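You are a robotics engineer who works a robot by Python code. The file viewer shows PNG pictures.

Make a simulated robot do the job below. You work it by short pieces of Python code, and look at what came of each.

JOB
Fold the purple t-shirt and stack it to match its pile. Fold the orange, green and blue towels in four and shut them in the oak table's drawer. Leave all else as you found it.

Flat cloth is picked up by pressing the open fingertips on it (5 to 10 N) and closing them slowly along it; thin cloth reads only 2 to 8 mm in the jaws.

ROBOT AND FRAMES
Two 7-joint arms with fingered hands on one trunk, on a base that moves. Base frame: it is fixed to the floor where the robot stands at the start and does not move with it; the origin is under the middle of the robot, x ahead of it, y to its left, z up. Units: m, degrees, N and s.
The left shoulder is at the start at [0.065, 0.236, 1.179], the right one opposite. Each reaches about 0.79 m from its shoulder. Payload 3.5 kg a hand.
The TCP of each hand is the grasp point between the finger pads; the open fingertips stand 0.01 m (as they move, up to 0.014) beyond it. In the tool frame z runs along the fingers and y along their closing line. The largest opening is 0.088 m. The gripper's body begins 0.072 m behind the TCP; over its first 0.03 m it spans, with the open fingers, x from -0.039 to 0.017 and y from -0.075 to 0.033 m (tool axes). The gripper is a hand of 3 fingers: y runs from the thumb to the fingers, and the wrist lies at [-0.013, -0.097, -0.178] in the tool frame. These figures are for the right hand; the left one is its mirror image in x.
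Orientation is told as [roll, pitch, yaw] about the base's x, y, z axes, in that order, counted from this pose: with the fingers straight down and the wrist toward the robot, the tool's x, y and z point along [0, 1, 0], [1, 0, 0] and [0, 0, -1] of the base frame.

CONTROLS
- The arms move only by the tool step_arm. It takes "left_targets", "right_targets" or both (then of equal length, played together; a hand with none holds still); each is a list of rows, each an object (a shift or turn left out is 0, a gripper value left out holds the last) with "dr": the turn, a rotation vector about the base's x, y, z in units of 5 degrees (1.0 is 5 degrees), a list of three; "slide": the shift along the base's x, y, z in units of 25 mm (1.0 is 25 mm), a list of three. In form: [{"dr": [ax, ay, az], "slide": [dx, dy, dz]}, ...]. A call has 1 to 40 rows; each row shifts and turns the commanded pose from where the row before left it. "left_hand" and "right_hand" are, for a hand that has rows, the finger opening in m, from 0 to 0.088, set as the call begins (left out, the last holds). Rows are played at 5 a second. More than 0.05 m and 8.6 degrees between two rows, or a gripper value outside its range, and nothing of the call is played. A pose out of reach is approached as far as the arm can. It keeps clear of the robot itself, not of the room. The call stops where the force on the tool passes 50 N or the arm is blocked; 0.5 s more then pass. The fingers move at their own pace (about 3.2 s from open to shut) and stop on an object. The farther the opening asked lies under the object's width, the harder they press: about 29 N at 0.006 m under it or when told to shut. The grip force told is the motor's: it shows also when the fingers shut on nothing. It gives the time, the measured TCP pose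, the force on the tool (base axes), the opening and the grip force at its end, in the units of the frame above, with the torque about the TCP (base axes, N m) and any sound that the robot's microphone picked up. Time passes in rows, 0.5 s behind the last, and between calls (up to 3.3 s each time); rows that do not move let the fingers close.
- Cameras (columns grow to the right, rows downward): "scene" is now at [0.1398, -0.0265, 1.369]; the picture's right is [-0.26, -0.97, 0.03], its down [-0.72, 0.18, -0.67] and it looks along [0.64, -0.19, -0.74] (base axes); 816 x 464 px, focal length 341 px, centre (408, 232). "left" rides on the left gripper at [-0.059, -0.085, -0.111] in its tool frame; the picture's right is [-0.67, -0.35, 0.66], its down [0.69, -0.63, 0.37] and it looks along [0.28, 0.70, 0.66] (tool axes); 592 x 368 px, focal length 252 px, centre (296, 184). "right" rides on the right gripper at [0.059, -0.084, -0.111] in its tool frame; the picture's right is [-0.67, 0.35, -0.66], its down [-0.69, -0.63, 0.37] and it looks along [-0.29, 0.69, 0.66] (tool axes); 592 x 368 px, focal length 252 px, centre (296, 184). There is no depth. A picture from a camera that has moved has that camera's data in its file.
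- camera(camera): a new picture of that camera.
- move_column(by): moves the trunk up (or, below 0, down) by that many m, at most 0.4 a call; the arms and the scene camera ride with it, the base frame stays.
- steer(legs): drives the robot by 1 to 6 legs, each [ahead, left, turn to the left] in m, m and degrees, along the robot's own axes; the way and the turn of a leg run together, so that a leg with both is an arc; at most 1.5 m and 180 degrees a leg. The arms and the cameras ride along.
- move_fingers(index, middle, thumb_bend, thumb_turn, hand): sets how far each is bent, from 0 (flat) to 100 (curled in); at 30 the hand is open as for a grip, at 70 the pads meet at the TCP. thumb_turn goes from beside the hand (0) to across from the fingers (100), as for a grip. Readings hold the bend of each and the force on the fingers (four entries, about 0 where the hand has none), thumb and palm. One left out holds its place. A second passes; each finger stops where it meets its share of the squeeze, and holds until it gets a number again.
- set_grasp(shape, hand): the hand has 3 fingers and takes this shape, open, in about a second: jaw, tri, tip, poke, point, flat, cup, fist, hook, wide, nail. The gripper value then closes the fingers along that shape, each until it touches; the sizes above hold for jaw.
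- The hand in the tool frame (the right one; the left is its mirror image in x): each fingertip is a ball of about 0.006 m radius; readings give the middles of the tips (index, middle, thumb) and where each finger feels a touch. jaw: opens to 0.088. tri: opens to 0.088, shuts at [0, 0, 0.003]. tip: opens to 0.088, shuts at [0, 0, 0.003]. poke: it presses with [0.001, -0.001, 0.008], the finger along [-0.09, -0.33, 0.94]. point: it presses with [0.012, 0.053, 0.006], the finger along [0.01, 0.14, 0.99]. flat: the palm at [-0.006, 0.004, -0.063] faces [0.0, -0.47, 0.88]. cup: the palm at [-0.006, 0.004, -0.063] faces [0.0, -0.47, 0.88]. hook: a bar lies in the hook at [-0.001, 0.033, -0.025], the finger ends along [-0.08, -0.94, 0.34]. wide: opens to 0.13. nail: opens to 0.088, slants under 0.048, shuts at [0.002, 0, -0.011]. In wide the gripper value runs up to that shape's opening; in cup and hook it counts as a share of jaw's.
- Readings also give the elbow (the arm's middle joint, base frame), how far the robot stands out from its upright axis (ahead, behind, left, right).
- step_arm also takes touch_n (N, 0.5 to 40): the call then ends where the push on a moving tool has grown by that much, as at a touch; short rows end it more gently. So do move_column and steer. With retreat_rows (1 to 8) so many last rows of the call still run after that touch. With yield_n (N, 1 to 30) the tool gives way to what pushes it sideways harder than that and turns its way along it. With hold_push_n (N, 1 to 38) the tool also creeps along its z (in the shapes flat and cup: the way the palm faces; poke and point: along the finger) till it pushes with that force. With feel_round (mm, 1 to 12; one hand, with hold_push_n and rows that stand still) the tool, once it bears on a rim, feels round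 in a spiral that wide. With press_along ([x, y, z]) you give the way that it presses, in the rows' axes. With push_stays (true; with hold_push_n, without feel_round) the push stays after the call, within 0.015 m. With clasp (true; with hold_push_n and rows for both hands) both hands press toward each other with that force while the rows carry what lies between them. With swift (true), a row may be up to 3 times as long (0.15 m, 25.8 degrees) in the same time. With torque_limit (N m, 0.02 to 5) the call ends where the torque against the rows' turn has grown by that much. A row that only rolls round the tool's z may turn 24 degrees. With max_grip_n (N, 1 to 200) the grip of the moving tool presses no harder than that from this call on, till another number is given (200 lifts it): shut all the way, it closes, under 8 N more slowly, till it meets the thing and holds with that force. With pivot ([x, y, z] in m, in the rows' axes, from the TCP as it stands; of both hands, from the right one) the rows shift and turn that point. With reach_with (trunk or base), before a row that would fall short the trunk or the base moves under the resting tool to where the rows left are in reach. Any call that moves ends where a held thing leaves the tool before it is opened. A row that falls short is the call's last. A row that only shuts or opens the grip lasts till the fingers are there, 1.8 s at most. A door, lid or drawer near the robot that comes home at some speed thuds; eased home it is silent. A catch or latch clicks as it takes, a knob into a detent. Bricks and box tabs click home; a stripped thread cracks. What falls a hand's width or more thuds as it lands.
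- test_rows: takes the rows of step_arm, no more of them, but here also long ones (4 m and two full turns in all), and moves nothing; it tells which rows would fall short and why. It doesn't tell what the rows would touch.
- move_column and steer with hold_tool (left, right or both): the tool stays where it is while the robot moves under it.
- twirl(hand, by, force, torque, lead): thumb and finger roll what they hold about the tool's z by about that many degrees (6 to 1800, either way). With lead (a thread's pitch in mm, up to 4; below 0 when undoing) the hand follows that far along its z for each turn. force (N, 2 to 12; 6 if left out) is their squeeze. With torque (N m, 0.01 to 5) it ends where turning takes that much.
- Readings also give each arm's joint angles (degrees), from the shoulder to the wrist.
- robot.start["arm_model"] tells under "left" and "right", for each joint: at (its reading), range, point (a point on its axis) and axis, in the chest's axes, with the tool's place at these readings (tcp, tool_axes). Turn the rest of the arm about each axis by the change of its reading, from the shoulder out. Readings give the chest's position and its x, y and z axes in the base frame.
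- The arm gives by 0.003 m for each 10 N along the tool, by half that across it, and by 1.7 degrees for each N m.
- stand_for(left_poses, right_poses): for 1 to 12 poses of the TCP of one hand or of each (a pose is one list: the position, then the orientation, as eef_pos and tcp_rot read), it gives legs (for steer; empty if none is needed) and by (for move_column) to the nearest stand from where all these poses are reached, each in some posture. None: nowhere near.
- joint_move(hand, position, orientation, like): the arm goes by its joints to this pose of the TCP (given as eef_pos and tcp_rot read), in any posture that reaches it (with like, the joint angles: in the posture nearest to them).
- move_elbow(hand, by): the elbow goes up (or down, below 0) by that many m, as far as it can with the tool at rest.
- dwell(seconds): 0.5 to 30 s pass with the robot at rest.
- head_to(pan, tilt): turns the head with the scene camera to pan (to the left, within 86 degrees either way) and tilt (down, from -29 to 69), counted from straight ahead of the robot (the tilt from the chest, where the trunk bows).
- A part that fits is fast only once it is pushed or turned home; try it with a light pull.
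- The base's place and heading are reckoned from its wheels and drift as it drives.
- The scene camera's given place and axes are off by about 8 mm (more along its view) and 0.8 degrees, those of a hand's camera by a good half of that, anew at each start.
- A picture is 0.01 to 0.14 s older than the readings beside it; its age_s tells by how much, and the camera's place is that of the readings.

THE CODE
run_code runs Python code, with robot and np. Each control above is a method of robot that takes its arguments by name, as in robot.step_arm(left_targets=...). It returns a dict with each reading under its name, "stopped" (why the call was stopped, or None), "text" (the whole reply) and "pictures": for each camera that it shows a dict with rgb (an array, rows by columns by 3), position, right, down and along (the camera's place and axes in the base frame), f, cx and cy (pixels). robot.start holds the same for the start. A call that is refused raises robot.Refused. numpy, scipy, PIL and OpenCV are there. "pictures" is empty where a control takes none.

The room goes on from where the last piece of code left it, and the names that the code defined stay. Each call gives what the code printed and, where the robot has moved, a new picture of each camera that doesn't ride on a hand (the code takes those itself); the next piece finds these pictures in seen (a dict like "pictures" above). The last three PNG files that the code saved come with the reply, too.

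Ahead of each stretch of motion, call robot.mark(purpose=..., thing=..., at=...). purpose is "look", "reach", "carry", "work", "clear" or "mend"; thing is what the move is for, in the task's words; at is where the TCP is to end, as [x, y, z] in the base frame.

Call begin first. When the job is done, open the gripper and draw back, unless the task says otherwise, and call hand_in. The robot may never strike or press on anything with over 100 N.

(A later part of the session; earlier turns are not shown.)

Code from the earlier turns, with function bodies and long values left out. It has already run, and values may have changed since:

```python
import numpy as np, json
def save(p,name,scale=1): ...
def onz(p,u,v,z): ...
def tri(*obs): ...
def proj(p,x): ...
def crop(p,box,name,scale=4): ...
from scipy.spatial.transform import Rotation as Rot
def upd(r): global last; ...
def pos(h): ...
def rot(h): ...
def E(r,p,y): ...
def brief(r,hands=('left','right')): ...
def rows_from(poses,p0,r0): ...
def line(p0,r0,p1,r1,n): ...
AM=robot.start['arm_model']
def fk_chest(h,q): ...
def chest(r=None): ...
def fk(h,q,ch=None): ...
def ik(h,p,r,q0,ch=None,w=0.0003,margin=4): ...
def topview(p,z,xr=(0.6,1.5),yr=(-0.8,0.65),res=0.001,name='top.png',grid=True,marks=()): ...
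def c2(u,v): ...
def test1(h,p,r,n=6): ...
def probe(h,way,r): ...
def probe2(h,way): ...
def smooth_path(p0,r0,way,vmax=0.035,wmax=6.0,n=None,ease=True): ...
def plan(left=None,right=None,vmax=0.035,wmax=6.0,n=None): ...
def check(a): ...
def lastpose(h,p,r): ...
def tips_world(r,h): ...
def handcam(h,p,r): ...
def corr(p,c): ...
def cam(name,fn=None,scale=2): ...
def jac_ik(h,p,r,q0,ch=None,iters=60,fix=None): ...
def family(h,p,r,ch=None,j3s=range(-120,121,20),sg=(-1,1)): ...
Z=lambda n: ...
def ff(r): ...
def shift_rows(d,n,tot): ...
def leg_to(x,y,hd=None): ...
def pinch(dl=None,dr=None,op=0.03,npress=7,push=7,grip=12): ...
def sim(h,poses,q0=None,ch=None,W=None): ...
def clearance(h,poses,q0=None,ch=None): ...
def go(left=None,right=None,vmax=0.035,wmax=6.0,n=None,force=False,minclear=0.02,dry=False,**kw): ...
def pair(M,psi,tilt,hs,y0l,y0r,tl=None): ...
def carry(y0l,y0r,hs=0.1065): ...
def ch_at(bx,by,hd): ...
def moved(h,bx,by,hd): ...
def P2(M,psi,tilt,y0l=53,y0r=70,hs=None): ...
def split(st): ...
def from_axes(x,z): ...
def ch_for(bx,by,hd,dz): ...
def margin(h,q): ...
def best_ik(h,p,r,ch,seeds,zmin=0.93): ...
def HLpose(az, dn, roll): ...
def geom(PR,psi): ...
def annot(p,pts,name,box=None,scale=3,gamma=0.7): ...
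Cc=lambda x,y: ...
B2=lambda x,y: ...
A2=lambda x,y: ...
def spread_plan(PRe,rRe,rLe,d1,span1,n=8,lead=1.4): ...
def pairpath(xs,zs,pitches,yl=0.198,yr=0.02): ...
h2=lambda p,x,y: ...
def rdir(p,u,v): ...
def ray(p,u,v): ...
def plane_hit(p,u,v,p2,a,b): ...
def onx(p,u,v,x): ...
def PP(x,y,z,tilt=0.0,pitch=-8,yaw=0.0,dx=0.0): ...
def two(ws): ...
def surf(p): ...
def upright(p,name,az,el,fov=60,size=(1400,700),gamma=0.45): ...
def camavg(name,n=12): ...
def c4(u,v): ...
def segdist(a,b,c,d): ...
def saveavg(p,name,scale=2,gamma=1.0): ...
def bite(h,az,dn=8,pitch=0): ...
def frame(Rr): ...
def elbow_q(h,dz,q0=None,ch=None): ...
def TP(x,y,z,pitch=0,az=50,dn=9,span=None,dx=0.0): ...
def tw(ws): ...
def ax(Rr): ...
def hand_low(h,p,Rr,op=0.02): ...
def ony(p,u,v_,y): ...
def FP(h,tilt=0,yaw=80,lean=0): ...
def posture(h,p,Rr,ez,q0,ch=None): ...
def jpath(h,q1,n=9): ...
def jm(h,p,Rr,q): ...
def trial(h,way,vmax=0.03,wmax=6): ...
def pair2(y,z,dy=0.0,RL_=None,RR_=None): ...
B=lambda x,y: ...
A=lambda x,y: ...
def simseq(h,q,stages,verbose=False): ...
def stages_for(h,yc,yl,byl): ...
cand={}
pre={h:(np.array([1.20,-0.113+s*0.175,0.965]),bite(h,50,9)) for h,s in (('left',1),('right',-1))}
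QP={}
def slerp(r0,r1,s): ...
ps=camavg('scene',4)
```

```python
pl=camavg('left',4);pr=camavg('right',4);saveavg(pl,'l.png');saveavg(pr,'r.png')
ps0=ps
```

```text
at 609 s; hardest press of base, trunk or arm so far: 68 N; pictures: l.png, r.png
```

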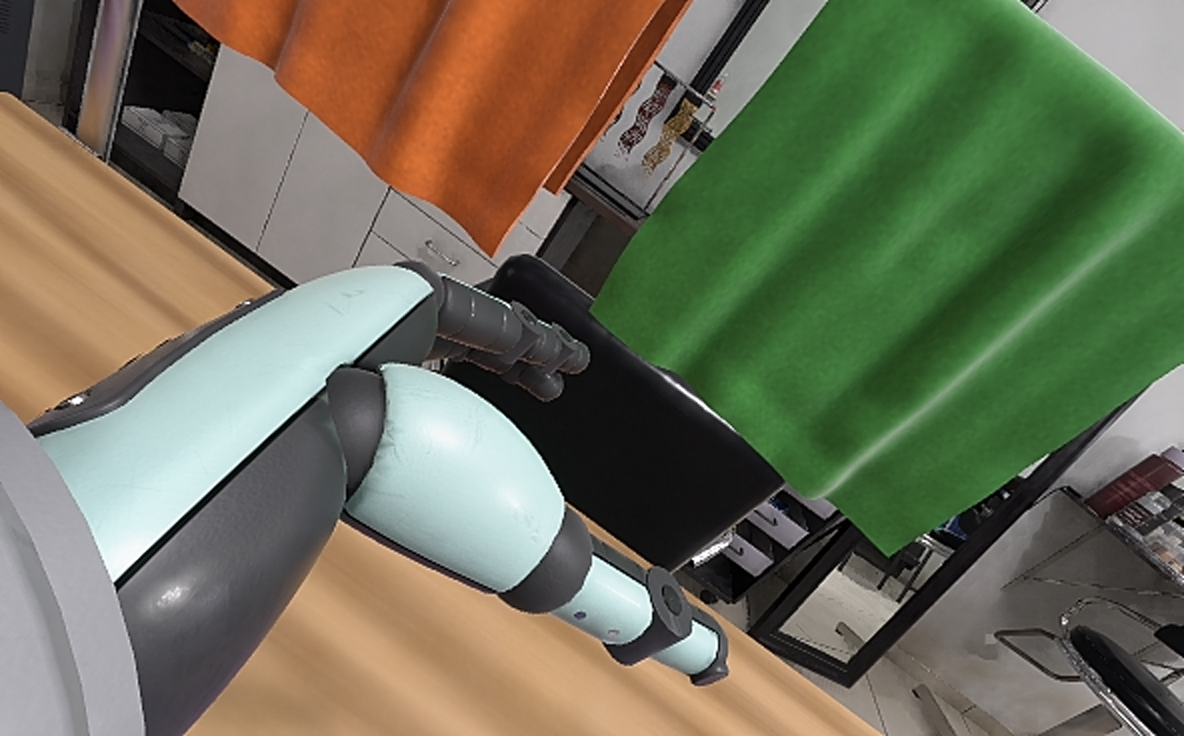

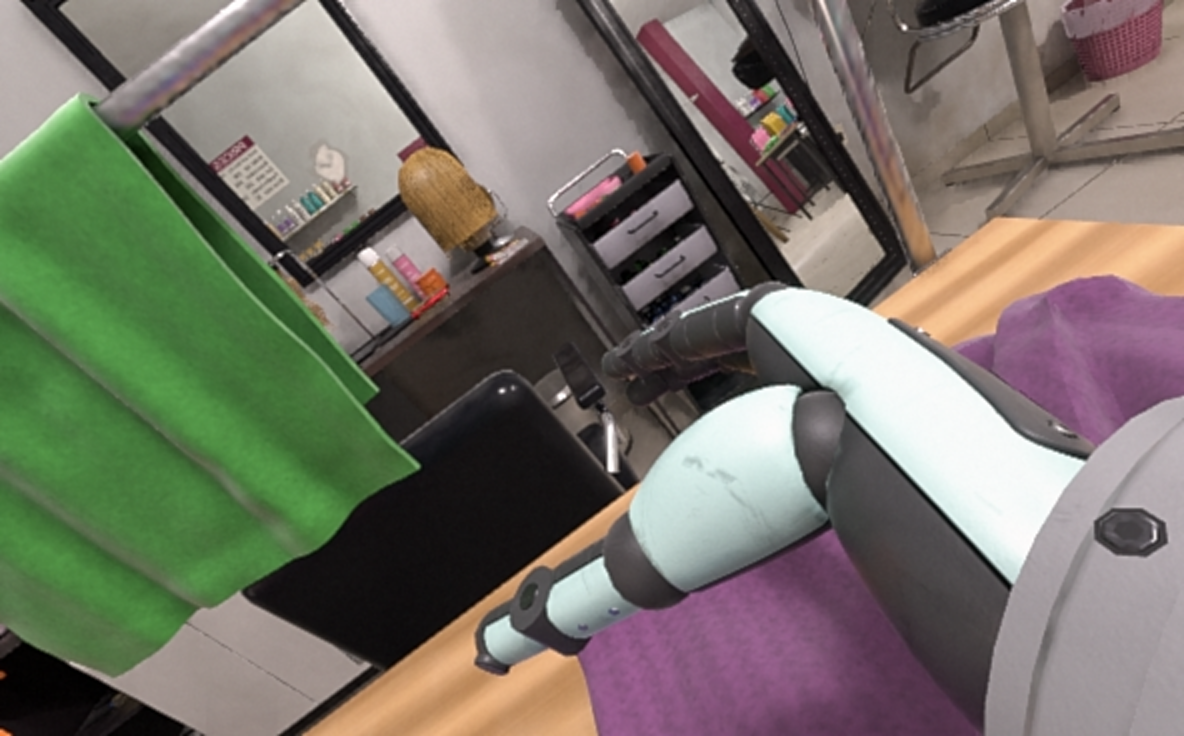

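```python
print('gR',tri(h2(ps,994,223),h2(pl,888,556),h2(pr,419,467)))
print('gL',tri(h2(ps,734,223),h2(pl,590,312),h2(pr,113,676)))
print('oR',tri(h2(ps,668,236),h2(pl,492,257)))
print('oRb',tri(h2(ps,674,178),h2(pl,557,193)))
print('gRb',[onx(*h2(pr,379,391),x).round(3) for x in (1.43,1.44,1.45)])
print('bump',tri(h2(pl,812,498),h2(pr,305,555)))
```

```text
gR (array([ 1.403 , -0.1641,  0.9238]), [0.0013, 0.0007, 0.0006])
gL (array([1.407 , 0.105 , 0.9337]), [0.0009, 0.0017, 0.0012])
oR (array([1.3962, 0.1781, 0.9252]), [0.0009, 0.0009])
oRb (array([1.4353, 0.1738, 0.9776]), [0.0002, 0.0002])
gRb [array([ 1.43 , -0.173,  0.978]), array([ 1.44 , -0.169,  0.976]), array([ 1.45 , -0.165,  0.974])]
bump (array([ 1.3754, -0.0814,  0.9326]), [0.0004, 0.0004])
at 609 s; hardest press of base, trunk or arm so far: 68 N; pictures: none, as the robot has not moved
```

```python
r=upd(robot.steer(legs=[leg_to(0.468,-0.032,0.0)]));brief(r)
ps=camavg('scene',4);pl=camavg('left',4);pr=camavg('right',4);saveavg(pl,'l.png');saveavg(pr,'r.png');saveavg(ps,'s.png')
```

```text
t=610.9 stopped=None base=[0.47, -0.0349, 0.5] chest=[0.5908, -0.0368, 0.9037]
  left p=[1.347, 0.1328, 0.9658] r=[-81.0, -0.1, 39.4] F=[0.2, 0.1, 4.8] w=0.0818 gf=0.1 q=[123.4, 63.3, -84.8, 70.8, 42.1, -26.1, 159.9] elb=[0.901, 0.346, 0.972]
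  right p=[1.3436, -0.2173, 0.9657] r=[80.9, 0.1, -40.6] F=[2.8, 3.3, -2.2] w=0.0807 gf=0.0 q=[125.8, 65.8, -89.4, 73.2, 39.6, -26.5, 165.7] elb=[0.896, -0.426, 0.981]
at 611 s; hardest press of base, trunk or arm so far: 68 N; pictures: scene, l.png, r.png, s.png
```

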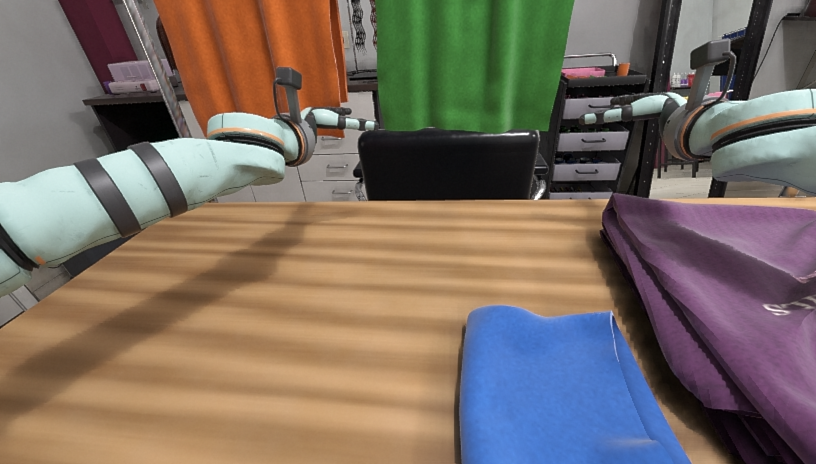

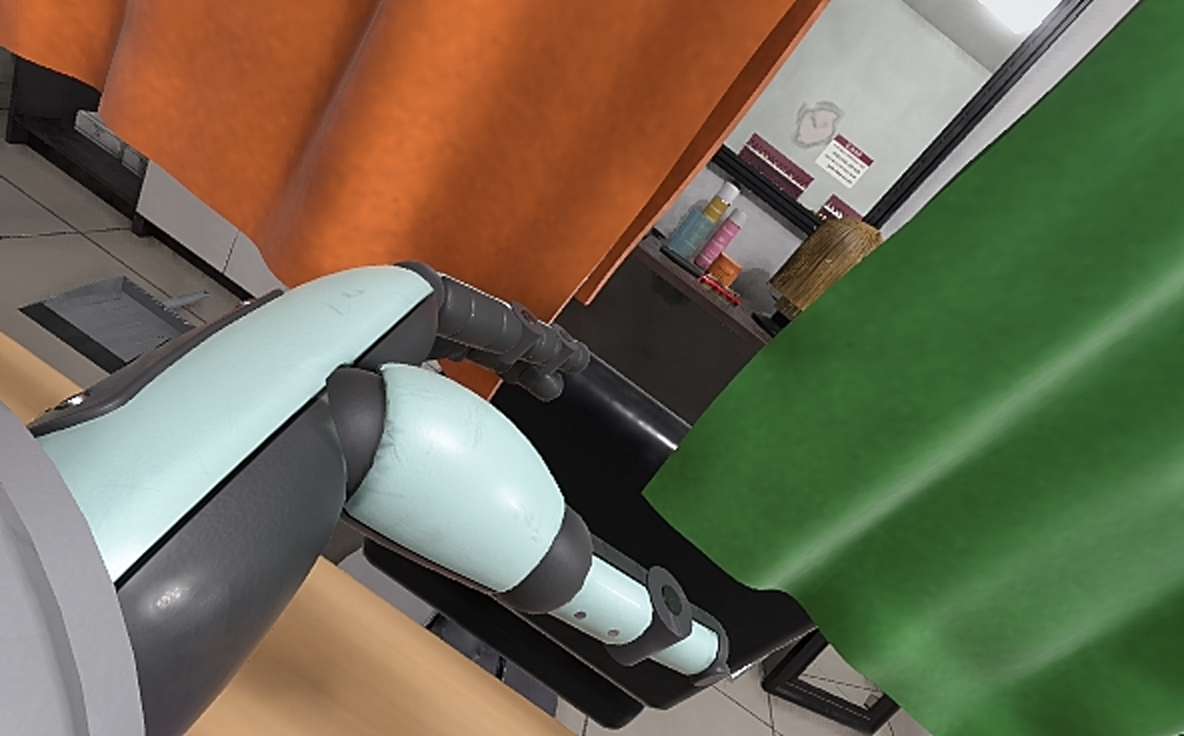

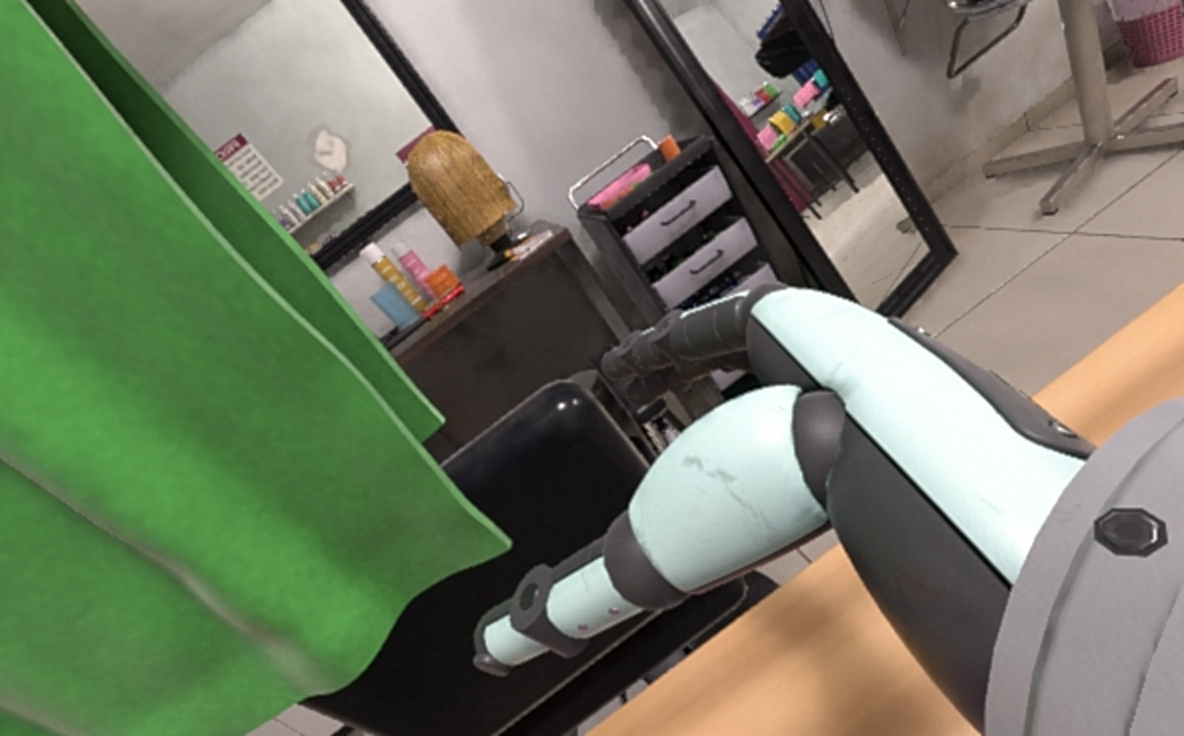

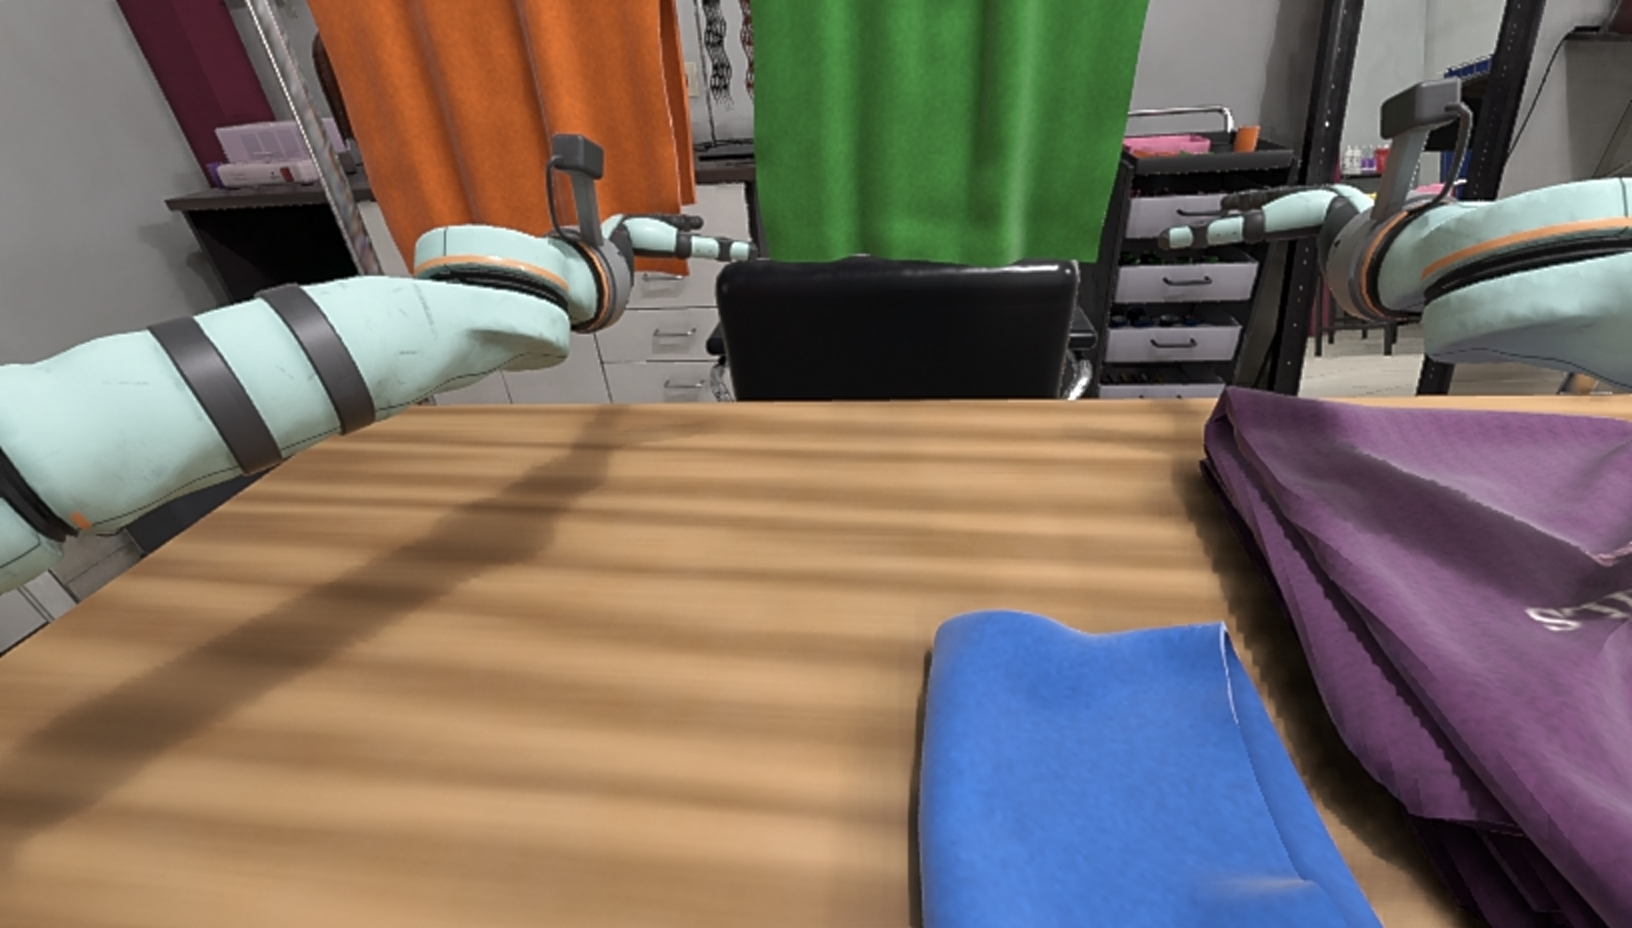

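```python
gR,e1=tri(h2(ps,1096,262),h2(pr,512,545));gL,e2=tri(h2(ps,767,261),h2(pl,642,491));print(gR,e1,gL,e2)
print('oRb',tri(h2(ps,694,204),h2(pl,587,304)),'gRb',[onx(*h2(pr,444,423),x).round(3) for x in (1.43,1.44)])
RL,RRr=bite('left',50,9),bite('right',50,9)
bl=gL+[-0.001,-0.026,0.017];br=gR+[-0.001,0.026,0.017];print(bl,br)
wl=[(np.array([1.368,0.097,0.956]),RL),(bl,RL)];wr=[(np.array([1.372,-0.172,0.95]),RRr),(br,RRr)]
go(left=wl,right=wr,vmax=0.015,dry=True)
```

```text
[ 1.3993 -0.1633  0.9243] [0.0013, 0.0013] [1.3977 0.1072 0.9361] [0.0006, 0.0006]
oRb (array([1.4136, 0.1696, 0.9811]), [0.0006, 0.0006]) gRb [array([ 1.43 , -0.17 ,  0.976]), array([ 1.44 , -0.167,  0.973])]
[1.3967 0.0812 0.9531] [ 1.3983 -0.1373  0.9413]
clear left 0.094 (6, np.float64(0.0)) end q [125.  45. -90.  47.  47. -19. 153.] elbow [0.942 0.262 0.959] maxerr 0.0002
clear right 0.015 (8, np.float64(0.0)) end q [125.  45. -92.  47.  41. -19. 162.] elbow [ 0.946 -0.324  0.957] maxerr 0.0002
rows 9 ok False
at 611 s; hardest press of base, trunk or arm so far: 68 N; pictures: scene
```

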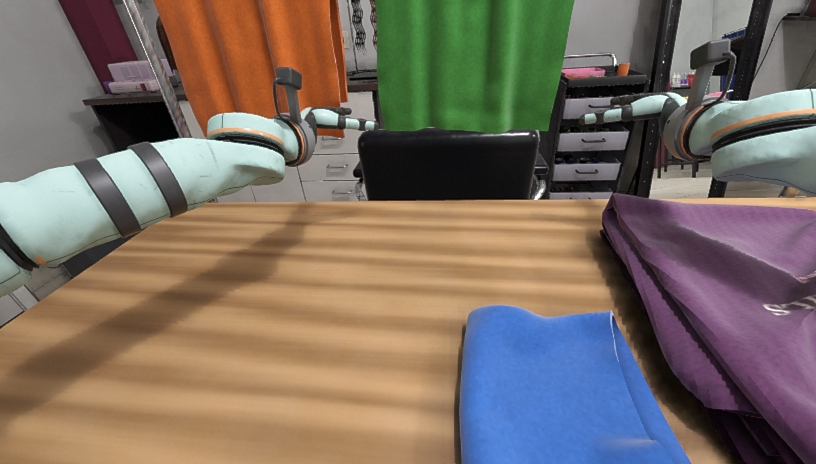

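```python
bl=np.array([1.400,0.081,0.953]);br=np.array([1.400,-0.137,0.9415])
wl=[(np.array([1.368,0.097,0.956]),RL),(bl,RL)];wr=[(np.array([1.372,-0.172,0.95]),RRr),(br,RRr)]
r=go(left=wl,right=wr,vmax=0.015,minclear=0.01)
ps=camavg('scene',4);pl=camavg('left',4);pr=camavg('right',4);saveavg(pl,'l.png');saveavg(pr,'r.png');annot(ps,[],'a.png',box=(280,40,700,220),scale=3,gamma=0.9)
```

```text
t=613.6 stopped=None base=[0.4699, -0.035, 0.5] chest=[0.5911, -0.0367, 0.9044]
  left p=[1.4015, 0.0807, 0.9531] r=[-80.9, 0.0, 39.8] F=[-1.9, -0.2, 4.4] w=0.0818 gf=0.1 q=[121.7, 44.5, -79.3, 44.9, 51.6, -21.1, 141.1] elb=[0.94, 0.259, 0.948]
  right p=[1.4002, -0.1378, 0.9415] r=[81.0, -0.1, -40.0] F=[1.6, 1.4, -1.7] w=0.0807 gf=0.1 q=[119.4, 43.7, -75.7, 46.9, 43.8, -24.1, 147.3] elb=[0.944, -0.329, 0.937]
at 614 s; hardest press of base, trunk or arm so far: 68 N; pictures: scene, l.png, r.png, a.png
```

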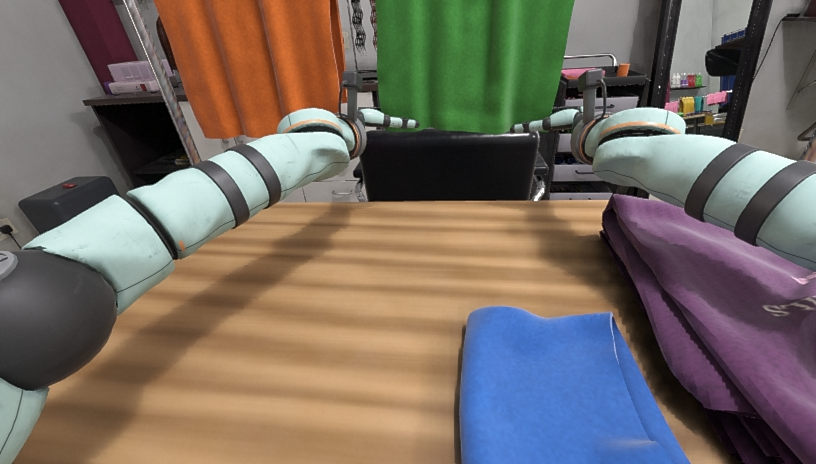

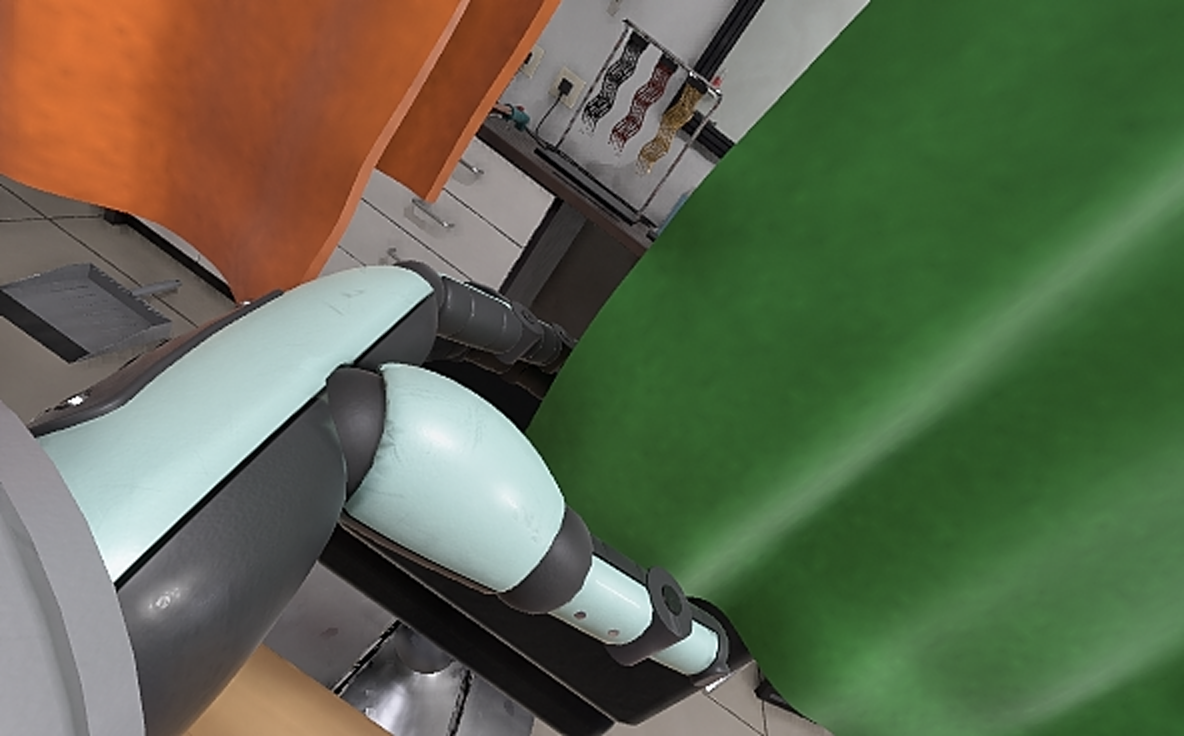

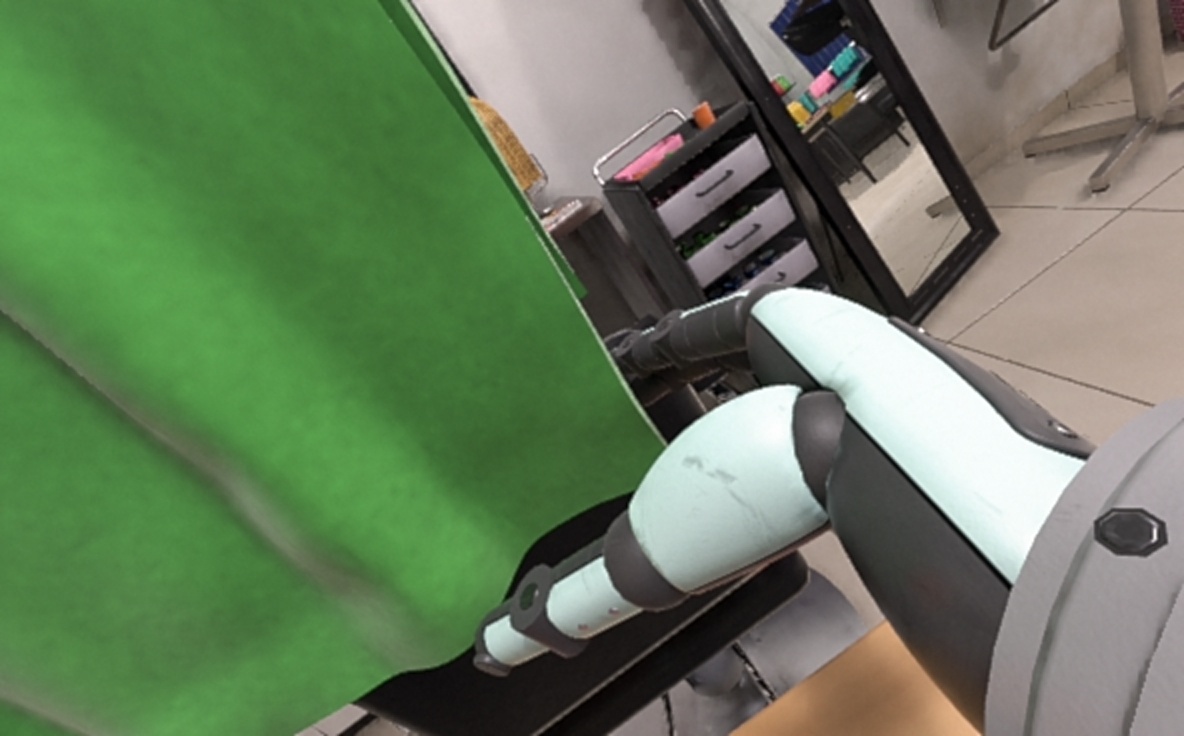

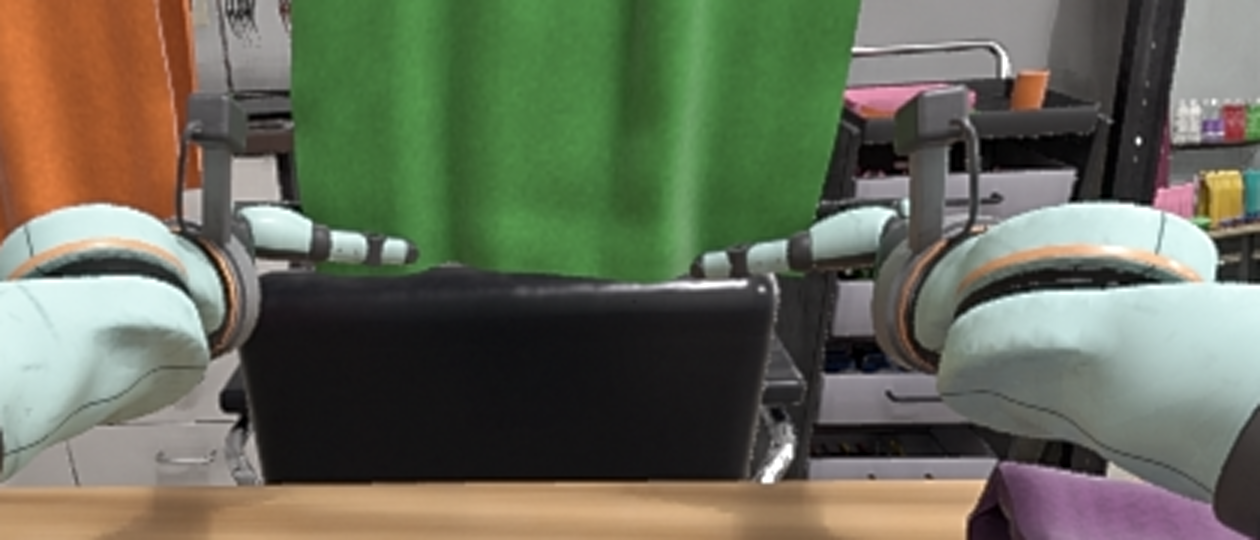

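```python
r=upd(robot.step_arm(left_targets=shift_rows(np.array([0,0,0.001]),4,17),right_targets=shift_rows(np.array([0,0,0.003]),4,17),left_hand=0,right_hand=0,max_grip_n=18));brief(r)
print(r['left_fingertips'],r['right_fingertips'])
ps=camavg('scene',4);pl=camavg('left',4);pr=camavg('right',4);saveavg(pl,'l.png');saveavg(pr,'r.png');annot(ps,[],'a.png',box=(280,40,700,220),scale=3,gamma=0.9)
```

```text
t=621.4 stopped=None base=[0.4699, -0.035, 0.5] chest=[0.5911, -0.0367, 0.9044]
  left p=[1.4, 0.0807, 0.954] r=[-80.9, -0.1, 39.8] F=[-2.4, 0.4, 3.7] w=0.0 gf=17.8 q=[121.6, 45.0, -78.9, 45.8, 50.8, -21.8, 141.9] elb=[0.939, 0.261, 0.948]
  right p=[1.3995, -0.1376, 0.9443] r=[81.0, -0.1, -40.0] F=[2.1, 1.8, -2.2] w=0.0 gf=17.9 q=[119.7, 43.9, -75.8, 47.1, 44.4, -24.3, 147.0] elb=[0.943, -0.329, 0.939]
[[-0.0055, 0.0025, 0.0032], [0.0099, -0.0009, 0.0038], [-0.0003, -0.0075, 0.0028]] [[0.0062, 0.0021, 0.0031], [-0.0062, 0.0001, 0.0029], [0.0014, -0.0097, 0.0035]]
at 621 s; hardest press of base, trunk or arm so far: 68 N; pictures: scene, l.png, r.png, a.png
```

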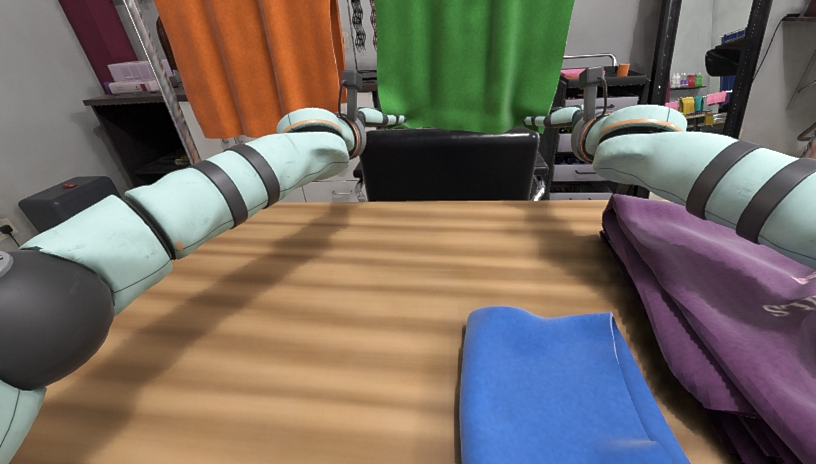

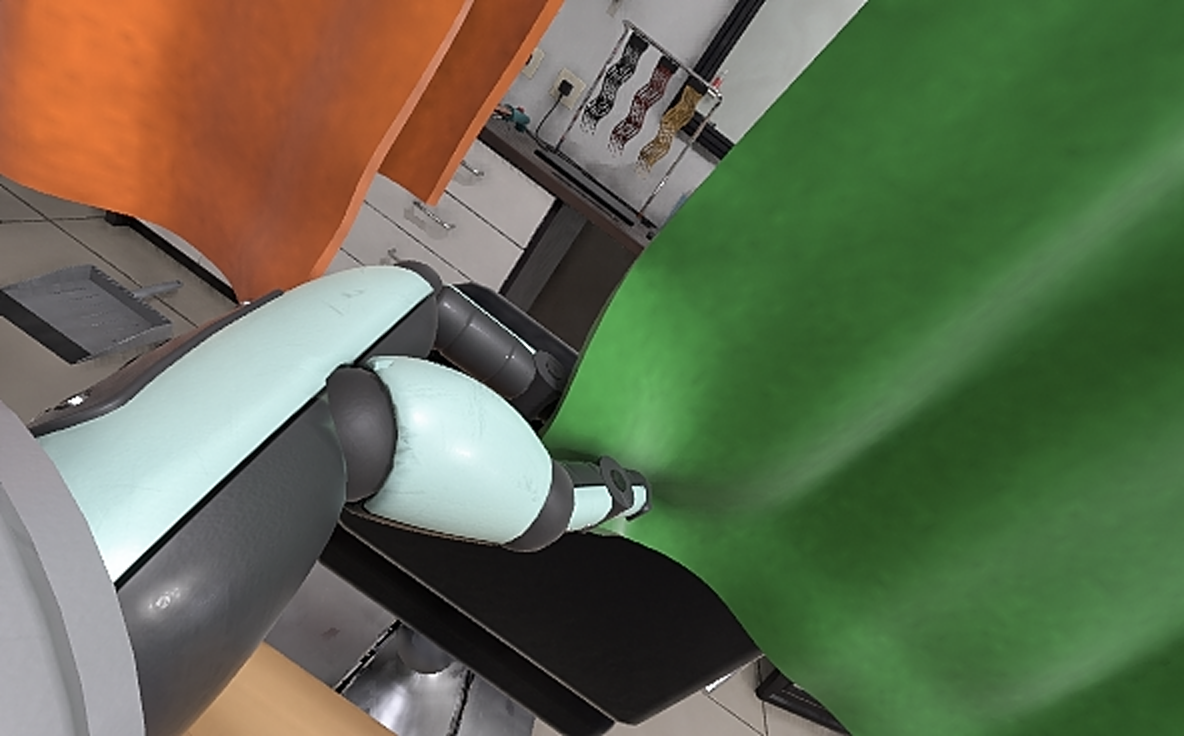

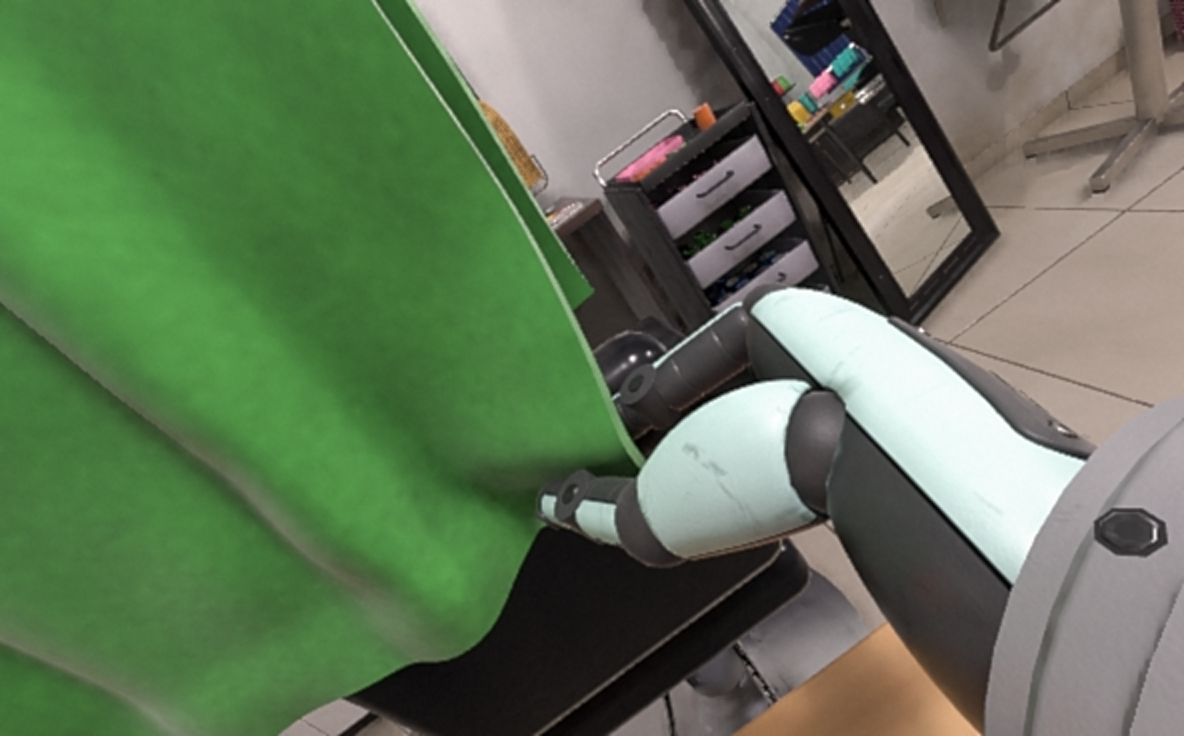

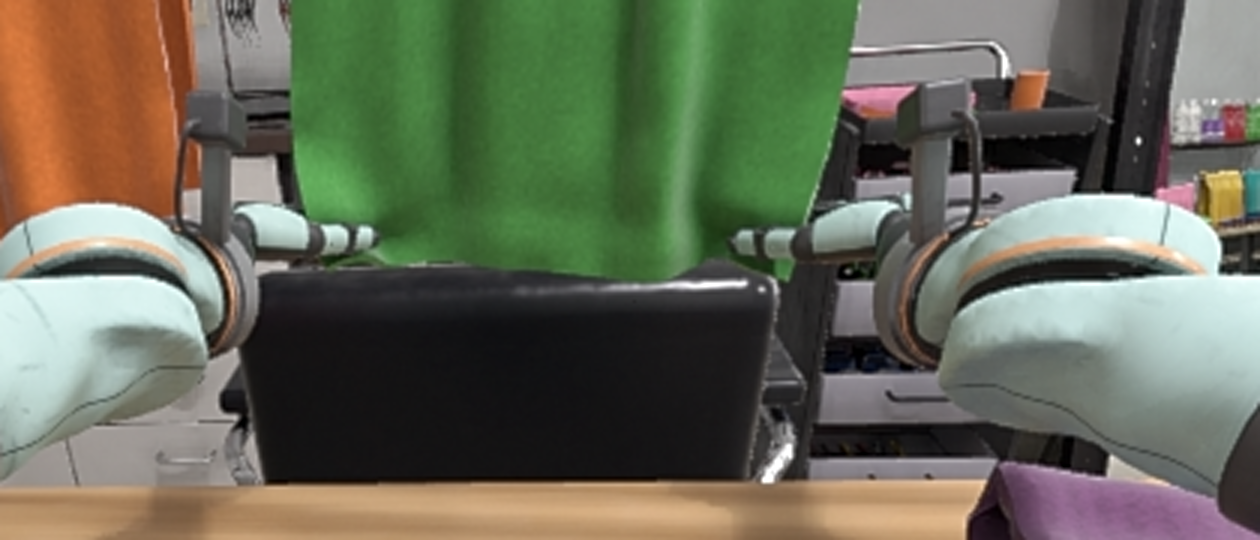

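```python
yc=-0.0285
SPAN=0.232
w=tw([TP(1.365,yc,1.0,0,52,span=0.222),TP(1.29,yc,1.065,0,57,span=0.228),TP(1.205,yc,1.15,0,62),TP(1.17,yc,1.28,-8,65),TP(1.12,yc,1.40,-15,65),TP(1.04,yc,1.43,-15,65)])
go(**w,vmax=0.025,dry=True)
robot.mark(purpose='carry',thing='green towel',at=[1.04,0.087,1.43])
r=go(**w,vmax=0.025,minclear=-0.01)
ps=camavg('scene',4);pl=camavg('left',4);pr=camavg('right',4);saveavg(pl,'l.png');saveavg(pr,'r.png')
```

```text
clear left 0.087 (0, np.float64(0.0)) end q [170.  62. -63.  59. 104. -71. 118.] elbow [0.802 0.314 1.147] maxerr 0.0003
clear right 0.001 (0, np.float64(0.0)) end q [170.  62. -63.  60. 103. -71. 120.] elbow [ 0.805 -0.379  1.149] maxerr 0.0003
rows 31 ok False
t=628.8 stopped=None base=[0.4699, -0.035, 0.5] chest=[0.5897, -0.0367, 0.9039]
  left p=[1.0388, 0.0878, 1.4296] r=[-87.7, -13.5, 26.1] F=[-0.7, -1.2, 4.3] w=0.0 gf=17.9 q=[162.6, 57.9, -44.1, 59.1, 95.0, -81.0, 119.4] elb=[0.822, 0.296, 1.136]
  right p=[1.0399, -0.144, 1.4308] r=[87.5, -13.4, -25.7] F=[2.8, 3.0, -2.6] w=0.0 gf=18.0 q=[162.4, 55.4, -42.1, 58.3, 92.7, -82.4, 120.5] elb=[0.828, -0.356, 1.138]
at 630 s; hardest press of base, trunk or arm so far: 68 N; pictures: scene, l.png, r.png
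```

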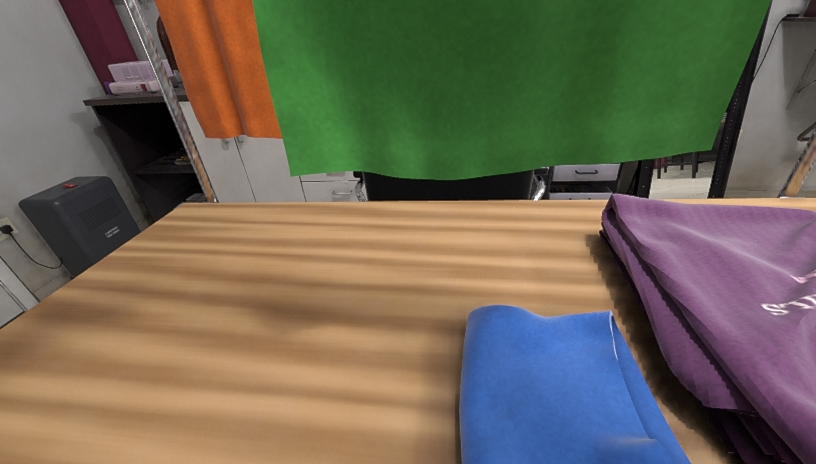

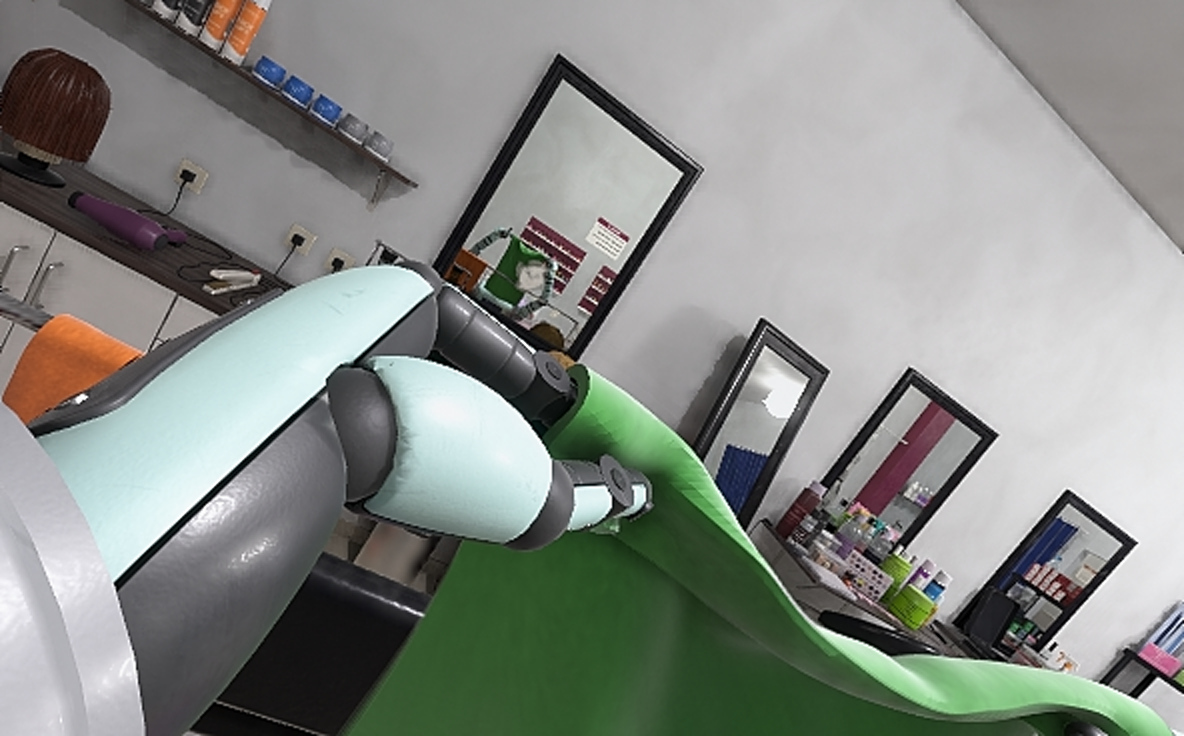

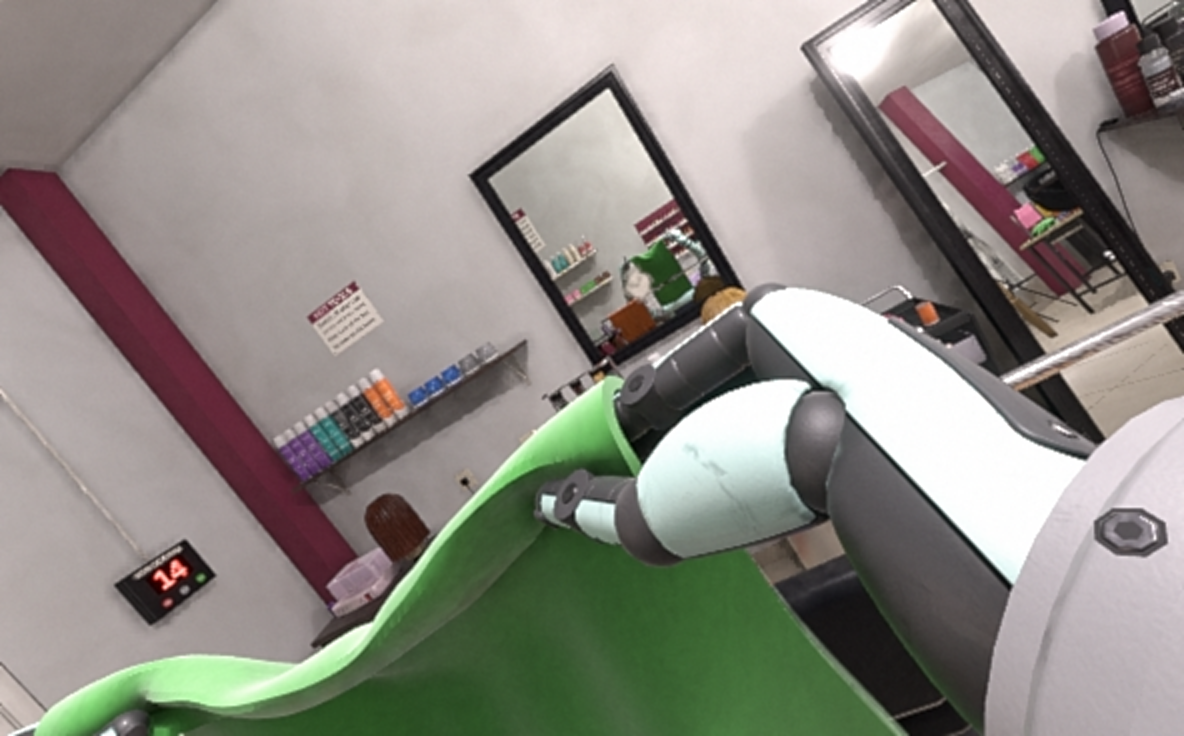

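```python
for x in (1.03,1.05,1.07):
    a=onx(ps,291,176,x);b=onx(ps,713,150,x);c=onx(ps,440,180,x);print(x,a.round(3),b.round(3),c.round(3),round(np.linalg.norm(a-b),3))
print('blue spine',onz(ps,461,340,0.815).round(3),onz(ps,458,450,0.815).round(3),onz(ps,480,308,0.835).round(3))
print('table left',onz(ps,180,204,0.802).round(3),onz(ps,5,322,0.802).round(3))
```

```text
1.03 [1.03  0.094 1.006] [ 1.03  -0.164  1.018] [ 1.03  -0.009  1.002] 0.259
1.05 [1.05  0.106 0.998] [ 1.05  -0.178  1.011] [ 1.05  -0.008  0.993] 0.284
1.07 [1.07  0.117 0.99 ] [ 1.07  -0.191  1.004] [ 1.07  -0.007  0.985] 0.308
blue spine [ 1.059 -0.025  0.815] [ 0.954 -0.023  0.815] [ 1.085 -0.044  0.835]
table left [1.385 0.553 0.802] [1.057 0.549 0.802]
at 630 s; hardest press of base, trunk or arm so far: 68 N; pictures: none, as the robot has not moved
```

```python
robot.mark(purpose='carry',thing='green towel',at=[0.805,0.307,1.25])
r=upd(robot.steer(legs=[leg_to(0.295,0.095,0.0)]));brief(r)
SPAN=0.244;yl=0.185;DX=-0.03
def TPd(x,y,z,pitch,az,dn=9,dzr=0.0,span=None,dx=0.0):
    w=TP(x,y,z,pitch,az,dn,span,dx);w['left'][0][2]+=dzr/2;w['right'][0][2]-=dzr/2;return w
w=tw([TPd(0.845+DX,yl-0.02,1.33,-8,66,dzr=0.008),TPd(0.835+DX,yl,1.252,-3,66,dzr=0.012)])
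r=go(**w,vmax=0.022)
ps=camavg('scene',4);saveavg(ps,'s.png')
```

```text
t=632.6 stopped=None base=[0.2959, 0.0965, -0.0] chest=[0.4145, 0.093, 0.9042]
  left p=[0.8634, 0.215, 1.4307] r=[-87.8, -13.6, 25.9] F=[-0.2, -1.8, 4.6] w=0.0 gf=18.1 q=[162.7, 57.8, -44.1, 59.0, 94.9, -81.0, 119.4] elb=[0.649, 0.424, 1.137]
  right p=[0.8629, -0.0161, 1.4319] r=[87.5, -13.5, -26.0] F=[2.6, 3.2, -2.4] w=0.0 gf=17.6 q=[162.5, 55.4, -42.1, 58.4, 92.6, -82.4, 120.6] elb=[0.652, -0.228, 1.139]
t=636.1 stopped=None base=[0.2961, 0.0964, -0.0] chest=[0.4157, 0.0928, 0.903]
  left p=[0.8061, 0.3057, 1.2566] r=[-82.3, -2.7, 24.2] F=[-0.9, -1.1, 6.0] w=0.0 gf=18.1 q=[134.7, 93.9, -31.9, 103.7, 116.7, -83.0, 136.5] elb=[0.588, 0.576, 1.026]
  right p=[0.8062, 0.062, 1.2448] r=[82.4, -2.5, -24.3] F=[2.1, 2.5, 0.0] w=0.0 gf=17.8 q=[150.5, 68.2, -47.9, 108.9, 97.3, -91.9, 167.4] elb=[0.664, -0.293, 1.086]
at 637 s; hardest press of base, trunk or arm so far: 68 N; pictures: scene, s.png
```

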